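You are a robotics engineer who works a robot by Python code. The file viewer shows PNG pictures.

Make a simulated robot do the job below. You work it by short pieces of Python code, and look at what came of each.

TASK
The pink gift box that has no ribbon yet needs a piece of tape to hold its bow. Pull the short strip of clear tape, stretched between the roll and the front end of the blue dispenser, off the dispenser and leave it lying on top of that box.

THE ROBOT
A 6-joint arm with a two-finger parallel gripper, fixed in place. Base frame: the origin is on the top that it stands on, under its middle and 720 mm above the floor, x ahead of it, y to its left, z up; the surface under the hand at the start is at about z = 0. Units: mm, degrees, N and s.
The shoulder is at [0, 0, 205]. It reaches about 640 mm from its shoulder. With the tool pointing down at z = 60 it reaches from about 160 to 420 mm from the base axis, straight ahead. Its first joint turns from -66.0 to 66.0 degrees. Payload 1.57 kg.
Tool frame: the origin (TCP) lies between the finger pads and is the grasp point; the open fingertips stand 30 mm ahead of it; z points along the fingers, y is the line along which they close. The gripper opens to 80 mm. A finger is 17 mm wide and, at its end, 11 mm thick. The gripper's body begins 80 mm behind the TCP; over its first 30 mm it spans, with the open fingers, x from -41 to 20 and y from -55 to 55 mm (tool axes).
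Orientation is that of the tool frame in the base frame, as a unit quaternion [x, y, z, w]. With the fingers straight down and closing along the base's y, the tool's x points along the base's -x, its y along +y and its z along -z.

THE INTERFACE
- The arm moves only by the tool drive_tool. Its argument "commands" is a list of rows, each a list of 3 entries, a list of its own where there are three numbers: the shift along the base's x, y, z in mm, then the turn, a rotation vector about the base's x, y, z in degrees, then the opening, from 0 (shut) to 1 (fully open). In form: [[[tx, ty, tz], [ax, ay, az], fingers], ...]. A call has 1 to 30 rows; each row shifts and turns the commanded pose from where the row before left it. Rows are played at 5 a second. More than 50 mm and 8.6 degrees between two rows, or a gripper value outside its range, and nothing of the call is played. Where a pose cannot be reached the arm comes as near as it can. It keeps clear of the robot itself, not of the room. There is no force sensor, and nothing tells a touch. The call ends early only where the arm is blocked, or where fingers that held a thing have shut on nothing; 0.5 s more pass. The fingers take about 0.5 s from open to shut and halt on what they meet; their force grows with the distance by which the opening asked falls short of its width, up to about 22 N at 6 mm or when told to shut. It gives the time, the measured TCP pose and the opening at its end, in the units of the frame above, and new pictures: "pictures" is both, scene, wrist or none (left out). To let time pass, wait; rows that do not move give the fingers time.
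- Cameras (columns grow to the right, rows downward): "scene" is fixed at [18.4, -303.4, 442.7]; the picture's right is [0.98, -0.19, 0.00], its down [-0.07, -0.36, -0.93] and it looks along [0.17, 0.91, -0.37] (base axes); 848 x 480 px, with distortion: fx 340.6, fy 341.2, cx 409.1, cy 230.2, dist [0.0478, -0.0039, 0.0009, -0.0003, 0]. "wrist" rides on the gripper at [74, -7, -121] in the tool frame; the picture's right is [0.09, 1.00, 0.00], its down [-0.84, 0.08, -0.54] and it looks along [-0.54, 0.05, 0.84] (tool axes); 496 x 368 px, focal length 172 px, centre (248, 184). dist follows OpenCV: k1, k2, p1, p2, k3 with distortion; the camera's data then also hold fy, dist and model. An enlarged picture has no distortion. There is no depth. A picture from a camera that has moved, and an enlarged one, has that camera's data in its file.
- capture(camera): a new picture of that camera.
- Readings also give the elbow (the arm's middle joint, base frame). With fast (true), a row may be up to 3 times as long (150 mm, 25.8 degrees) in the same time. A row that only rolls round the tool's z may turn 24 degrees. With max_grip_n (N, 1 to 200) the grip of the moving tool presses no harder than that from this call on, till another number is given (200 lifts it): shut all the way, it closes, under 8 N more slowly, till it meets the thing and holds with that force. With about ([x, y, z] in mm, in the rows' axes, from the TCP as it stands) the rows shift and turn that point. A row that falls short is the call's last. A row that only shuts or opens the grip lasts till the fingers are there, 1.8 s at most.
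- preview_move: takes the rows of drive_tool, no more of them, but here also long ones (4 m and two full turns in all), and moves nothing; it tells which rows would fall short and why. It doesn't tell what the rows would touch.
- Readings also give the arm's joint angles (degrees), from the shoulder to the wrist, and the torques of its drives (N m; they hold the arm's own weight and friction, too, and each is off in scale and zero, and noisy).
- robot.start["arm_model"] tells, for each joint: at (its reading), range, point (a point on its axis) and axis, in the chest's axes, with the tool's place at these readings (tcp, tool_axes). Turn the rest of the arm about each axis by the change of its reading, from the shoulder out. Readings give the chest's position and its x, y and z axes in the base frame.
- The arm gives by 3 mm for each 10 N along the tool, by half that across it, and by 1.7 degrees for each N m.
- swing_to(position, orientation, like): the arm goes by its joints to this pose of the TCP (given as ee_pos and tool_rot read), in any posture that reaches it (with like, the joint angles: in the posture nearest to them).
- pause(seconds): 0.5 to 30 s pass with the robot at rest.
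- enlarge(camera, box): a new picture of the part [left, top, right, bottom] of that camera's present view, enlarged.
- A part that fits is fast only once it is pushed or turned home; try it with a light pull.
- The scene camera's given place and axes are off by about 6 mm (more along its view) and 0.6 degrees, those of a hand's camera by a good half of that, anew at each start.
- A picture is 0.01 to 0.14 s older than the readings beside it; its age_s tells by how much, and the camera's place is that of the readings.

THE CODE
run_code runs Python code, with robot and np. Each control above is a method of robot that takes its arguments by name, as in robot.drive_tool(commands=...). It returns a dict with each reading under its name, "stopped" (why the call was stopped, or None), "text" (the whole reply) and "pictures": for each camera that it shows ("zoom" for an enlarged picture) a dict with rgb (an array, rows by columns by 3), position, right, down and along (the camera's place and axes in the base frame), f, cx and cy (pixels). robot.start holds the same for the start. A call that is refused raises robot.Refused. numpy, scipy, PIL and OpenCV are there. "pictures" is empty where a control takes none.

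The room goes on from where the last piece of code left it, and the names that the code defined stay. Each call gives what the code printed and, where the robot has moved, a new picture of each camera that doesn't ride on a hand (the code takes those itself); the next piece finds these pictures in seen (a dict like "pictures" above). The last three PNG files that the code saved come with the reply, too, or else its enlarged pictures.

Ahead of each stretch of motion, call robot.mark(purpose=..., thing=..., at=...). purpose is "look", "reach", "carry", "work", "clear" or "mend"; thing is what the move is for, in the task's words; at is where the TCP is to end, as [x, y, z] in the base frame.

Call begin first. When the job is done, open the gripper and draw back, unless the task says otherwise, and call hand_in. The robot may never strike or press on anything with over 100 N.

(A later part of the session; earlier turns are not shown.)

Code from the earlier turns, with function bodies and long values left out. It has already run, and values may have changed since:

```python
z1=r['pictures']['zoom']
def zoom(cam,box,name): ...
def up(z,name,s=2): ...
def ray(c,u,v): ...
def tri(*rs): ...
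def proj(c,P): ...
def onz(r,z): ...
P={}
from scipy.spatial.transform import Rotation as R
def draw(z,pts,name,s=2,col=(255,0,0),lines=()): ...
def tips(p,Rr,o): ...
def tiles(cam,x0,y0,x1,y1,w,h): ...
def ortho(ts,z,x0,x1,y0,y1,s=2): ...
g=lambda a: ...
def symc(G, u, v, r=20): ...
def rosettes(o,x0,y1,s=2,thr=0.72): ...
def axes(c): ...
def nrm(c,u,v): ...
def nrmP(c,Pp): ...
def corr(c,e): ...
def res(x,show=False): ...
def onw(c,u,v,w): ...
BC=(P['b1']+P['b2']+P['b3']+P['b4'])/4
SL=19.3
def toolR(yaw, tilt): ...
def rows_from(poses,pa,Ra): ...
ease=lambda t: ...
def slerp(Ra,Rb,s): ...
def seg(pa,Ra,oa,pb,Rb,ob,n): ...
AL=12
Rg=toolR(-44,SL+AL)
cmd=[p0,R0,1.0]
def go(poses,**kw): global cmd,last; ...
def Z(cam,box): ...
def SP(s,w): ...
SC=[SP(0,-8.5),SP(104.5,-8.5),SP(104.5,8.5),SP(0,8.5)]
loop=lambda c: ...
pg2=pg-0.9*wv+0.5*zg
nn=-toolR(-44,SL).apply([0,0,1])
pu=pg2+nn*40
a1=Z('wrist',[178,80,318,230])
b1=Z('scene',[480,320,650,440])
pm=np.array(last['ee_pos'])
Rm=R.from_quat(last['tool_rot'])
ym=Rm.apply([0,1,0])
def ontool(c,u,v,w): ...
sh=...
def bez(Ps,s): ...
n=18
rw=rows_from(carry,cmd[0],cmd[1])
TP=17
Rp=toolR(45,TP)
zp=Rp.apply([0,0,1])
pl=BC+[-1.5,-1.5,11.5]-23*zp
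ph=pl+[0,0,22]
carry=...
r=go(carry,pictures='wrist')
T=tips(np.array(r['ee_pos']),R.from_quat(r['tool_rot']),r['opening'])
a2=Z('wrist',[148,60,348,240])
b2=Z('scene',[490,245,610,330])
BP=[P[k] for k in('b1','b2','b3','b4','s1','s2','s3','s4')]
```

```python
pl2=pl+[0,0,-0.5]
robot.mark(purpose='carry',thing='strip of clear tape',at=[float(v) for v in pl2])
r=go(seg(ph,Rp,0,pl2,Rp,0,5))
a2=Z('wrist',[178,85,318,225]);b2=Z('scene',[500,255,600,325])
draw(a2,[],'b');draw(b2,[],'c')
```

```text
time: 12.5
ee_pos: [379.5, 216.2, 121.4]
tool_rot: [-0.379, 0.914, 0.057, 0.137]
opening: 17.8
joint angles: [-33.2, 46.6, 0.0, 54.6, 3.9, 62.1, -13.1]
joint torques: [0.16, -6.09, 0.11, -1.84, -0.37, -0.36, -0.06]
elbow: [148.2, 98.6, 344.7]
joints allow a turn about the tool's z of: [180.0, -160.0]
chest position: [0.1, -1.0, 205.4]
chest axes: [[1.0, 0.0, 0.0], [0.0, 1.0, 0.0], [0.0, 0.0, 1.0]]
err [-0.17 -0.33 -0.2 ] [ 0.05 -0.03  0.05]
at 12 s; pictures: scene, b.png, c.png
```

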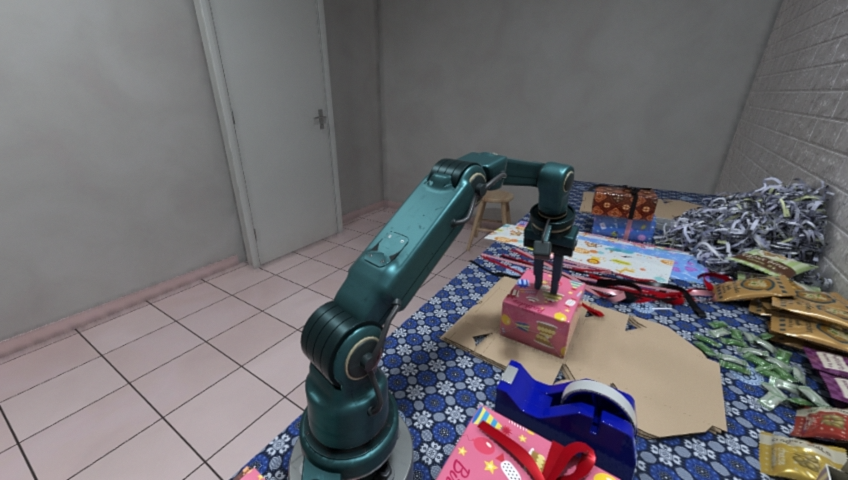

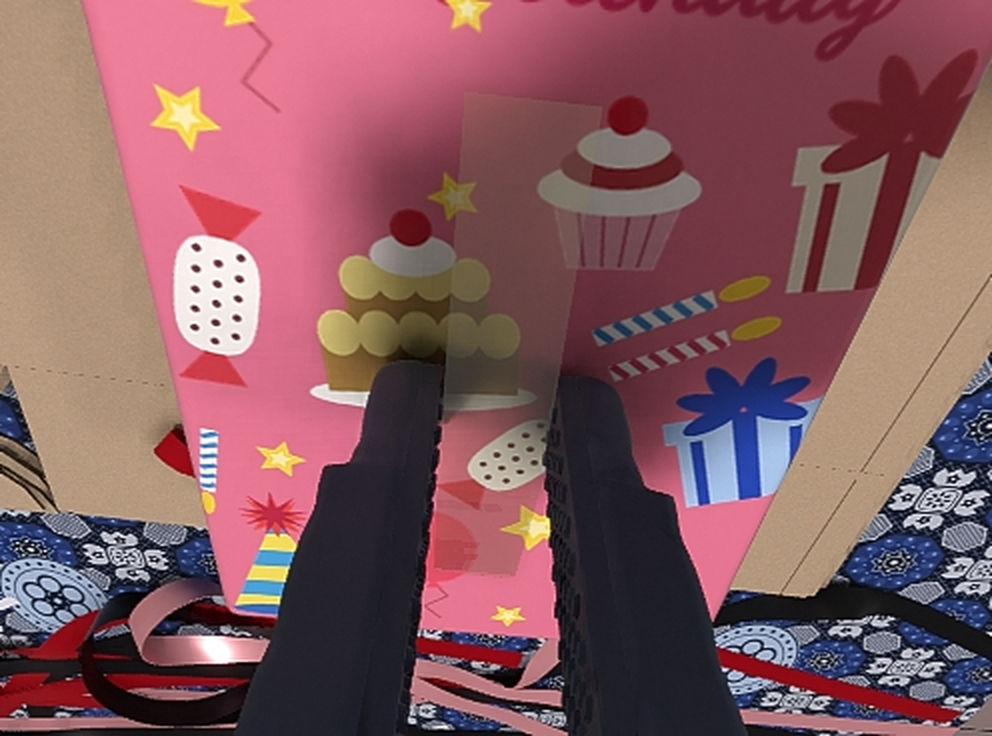

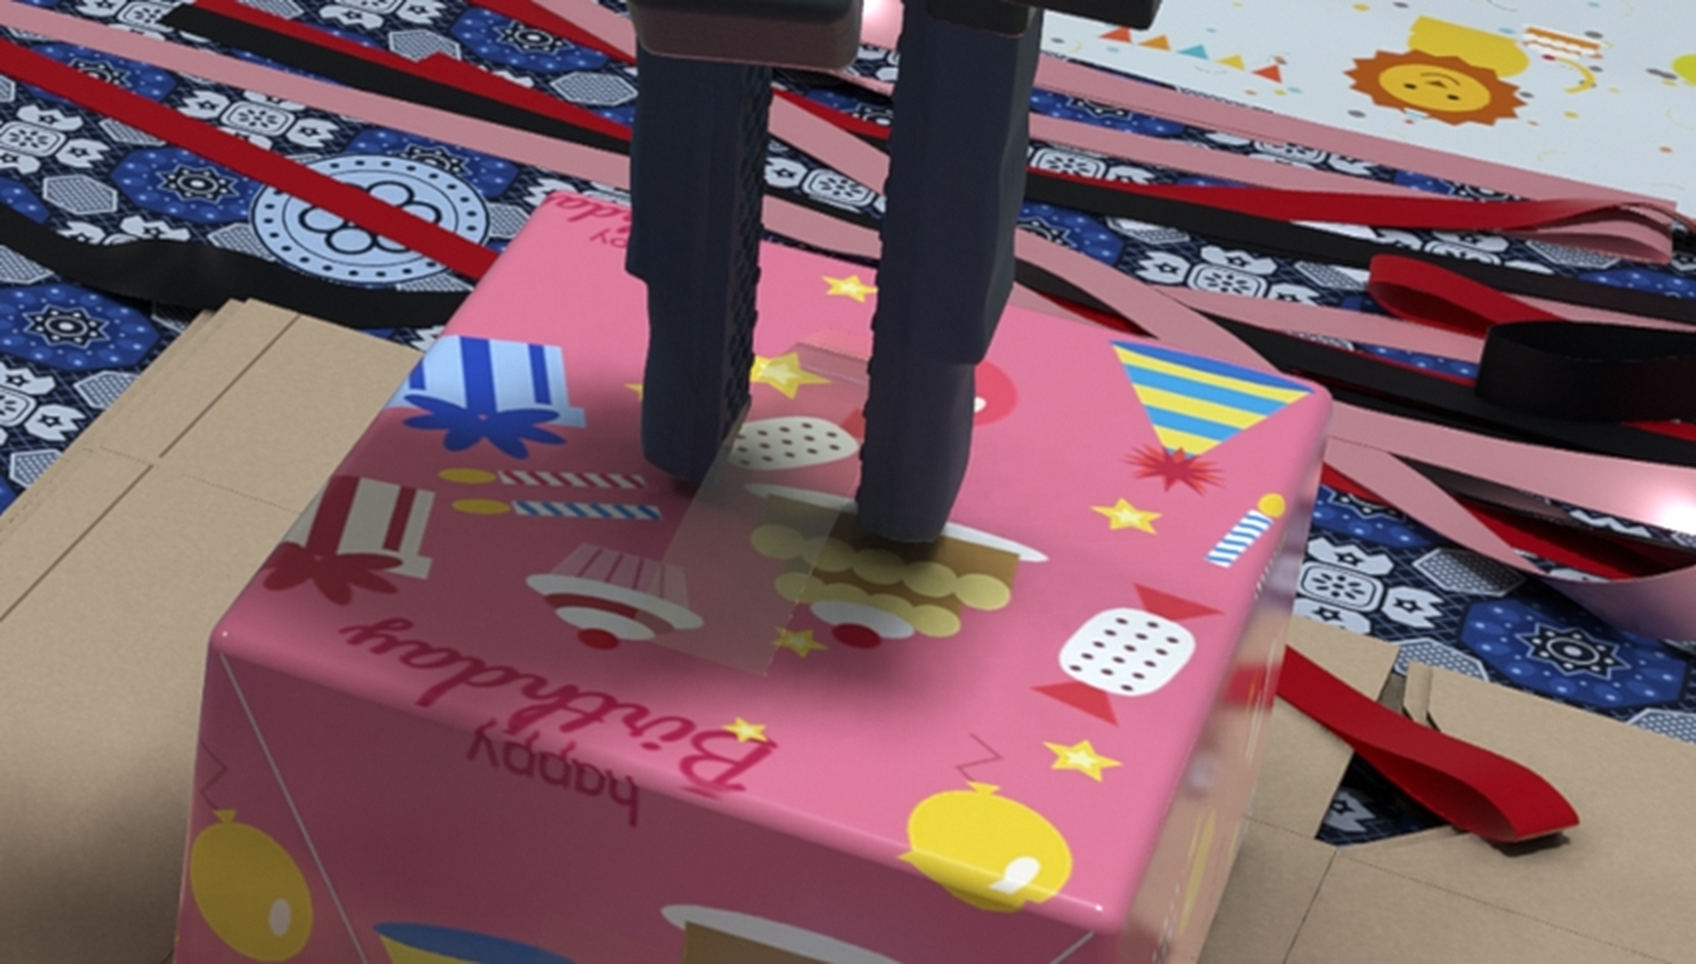

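```python
pe=pl2+[-45,-40,95]
robot.mark(purpose='clear',thing='strip of clear tape',at=[float(v) for v in pe])
back=[(bez([pl2,pl2-zp*35,pe+[20,18,-25],pe],ease(t)),Rp,.55+.45*t) for t in np.arange(1,8)/7]
r=go([(pl2,Rp,.35),(pl2,Rp,.5),(pl2,Rp,.55)]+back)
a3=Z('wrist',[178,75,318,195]);b3=Z('scene',[500,255,600,325])
draw(a3,[],'b');draw(b3,BP,'c')
```

```text
time: 15.5
ee_pos: [334.3, 175.9, 217.2]
tool_rot: [-0.379, 0.914, 0.057, 0.135]
opening: 80.0
joint angles: [-31.7, 27.2, 0.0, 61.1, 4.1, 75.3, -13.8]
joint torques: [0.31, -4.7, 0.21, -2.07, -0.36, -0.33, -0.1]
elbow: [106.1, 64.8, 396.9]
joints allow a turn about the tool's z of: [180.0, -150.0]
chest position: [0.1, -1.0, 205.4]
chest axes: [[1.0, 0.0, 0.0], [0.0, 1.0, 0.0], [0.0, 0.0, 1.0]]
err [-0.37 -0.63  0.6 ] [-0.03  0.18  0.06]
at 15 s; pictures: scene, b.png, c.png
```

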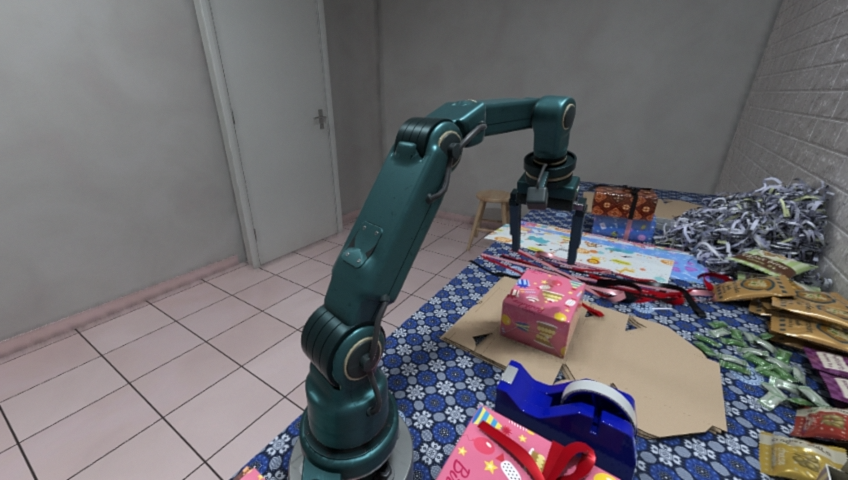

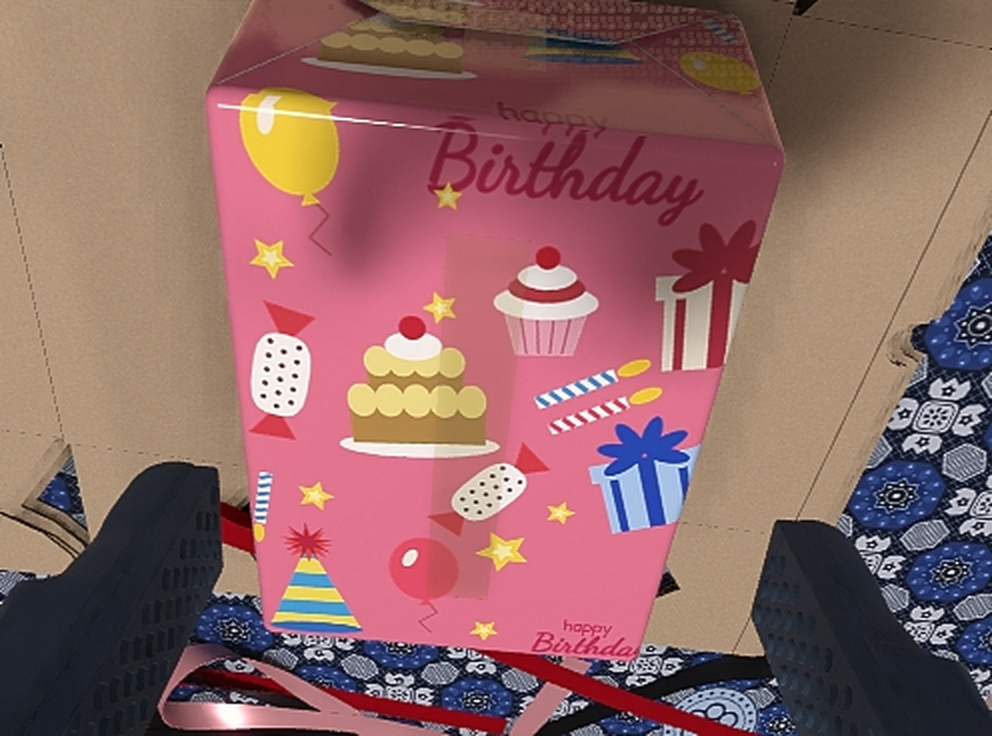

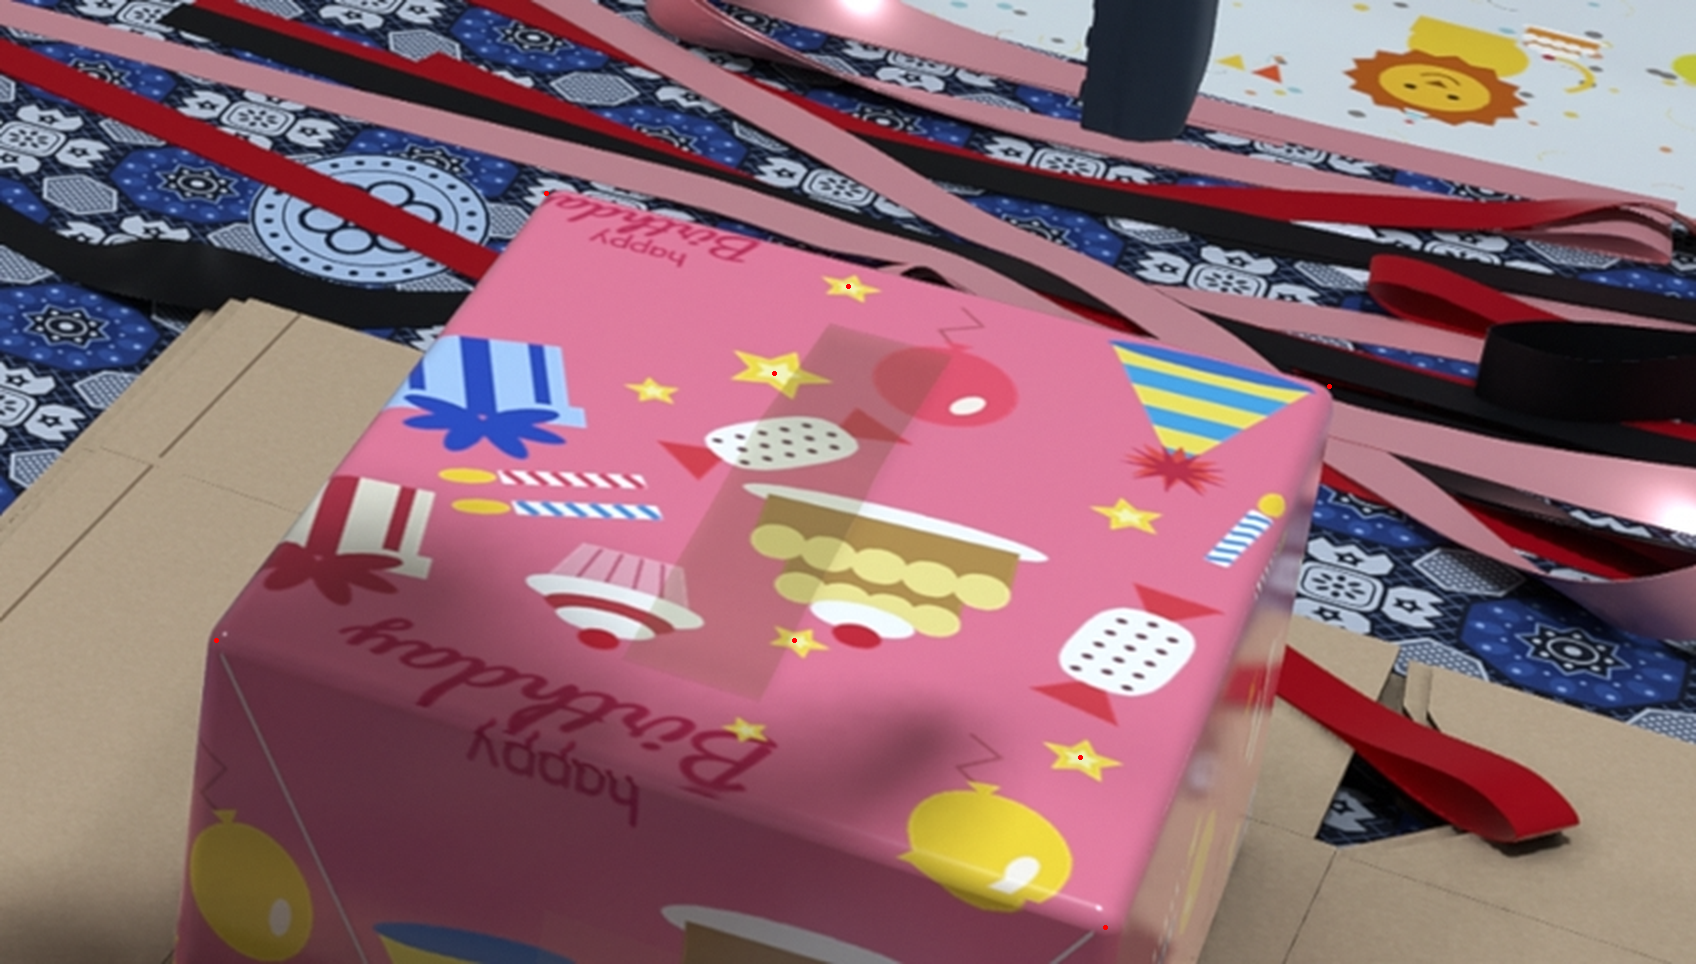

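```python
z1b=Z('scene',[480,340,660,480])
draw(z1,[],'a');draw(z1b,[],'b')
print([tri(ray(b3,u/2,v/2),ray(a3,s/2,t/2))[0] for u,v,s,t in[(760,700,446,235),(622,657,530,242),(832,323,487,600),(953,352,427,596)]])
```

```text
[array([352.71, 176.86,  88.84]), array([339.45, 189.03,  89.49]), array([418.32, 267.97,  88.86]), array([431.02, 255.77,  89.07])]
at 15 s; pictures: a.png, b.png
```

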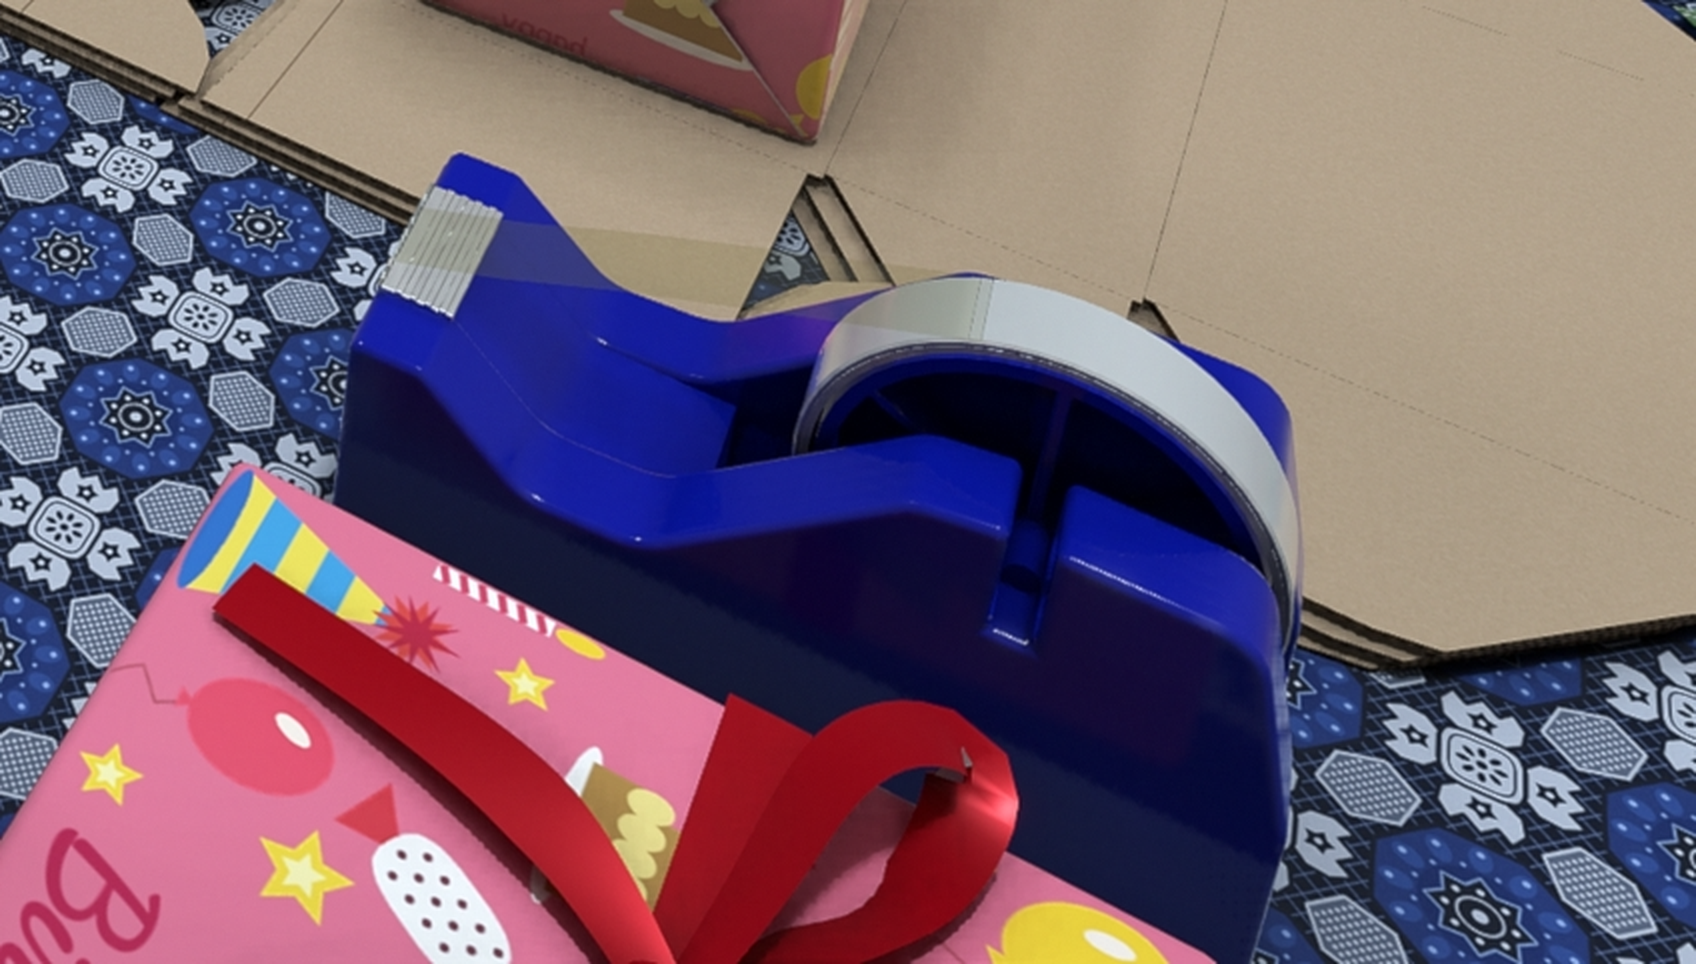

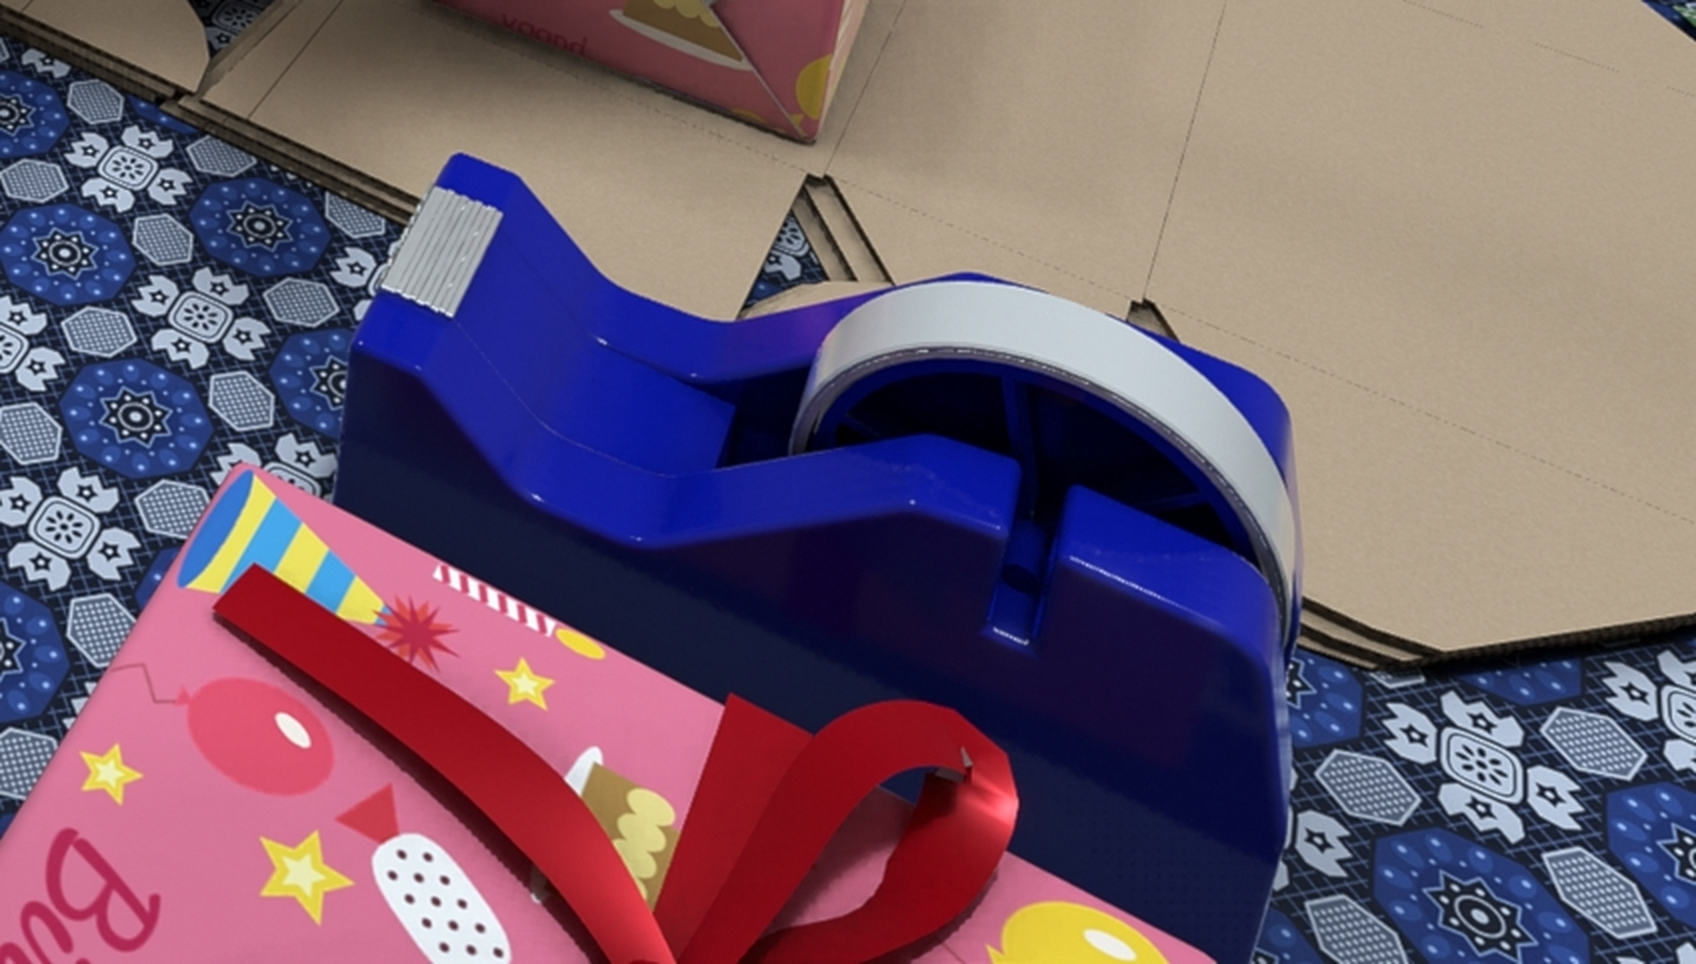

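Request:
hand_in()

```text
Handed in.
```

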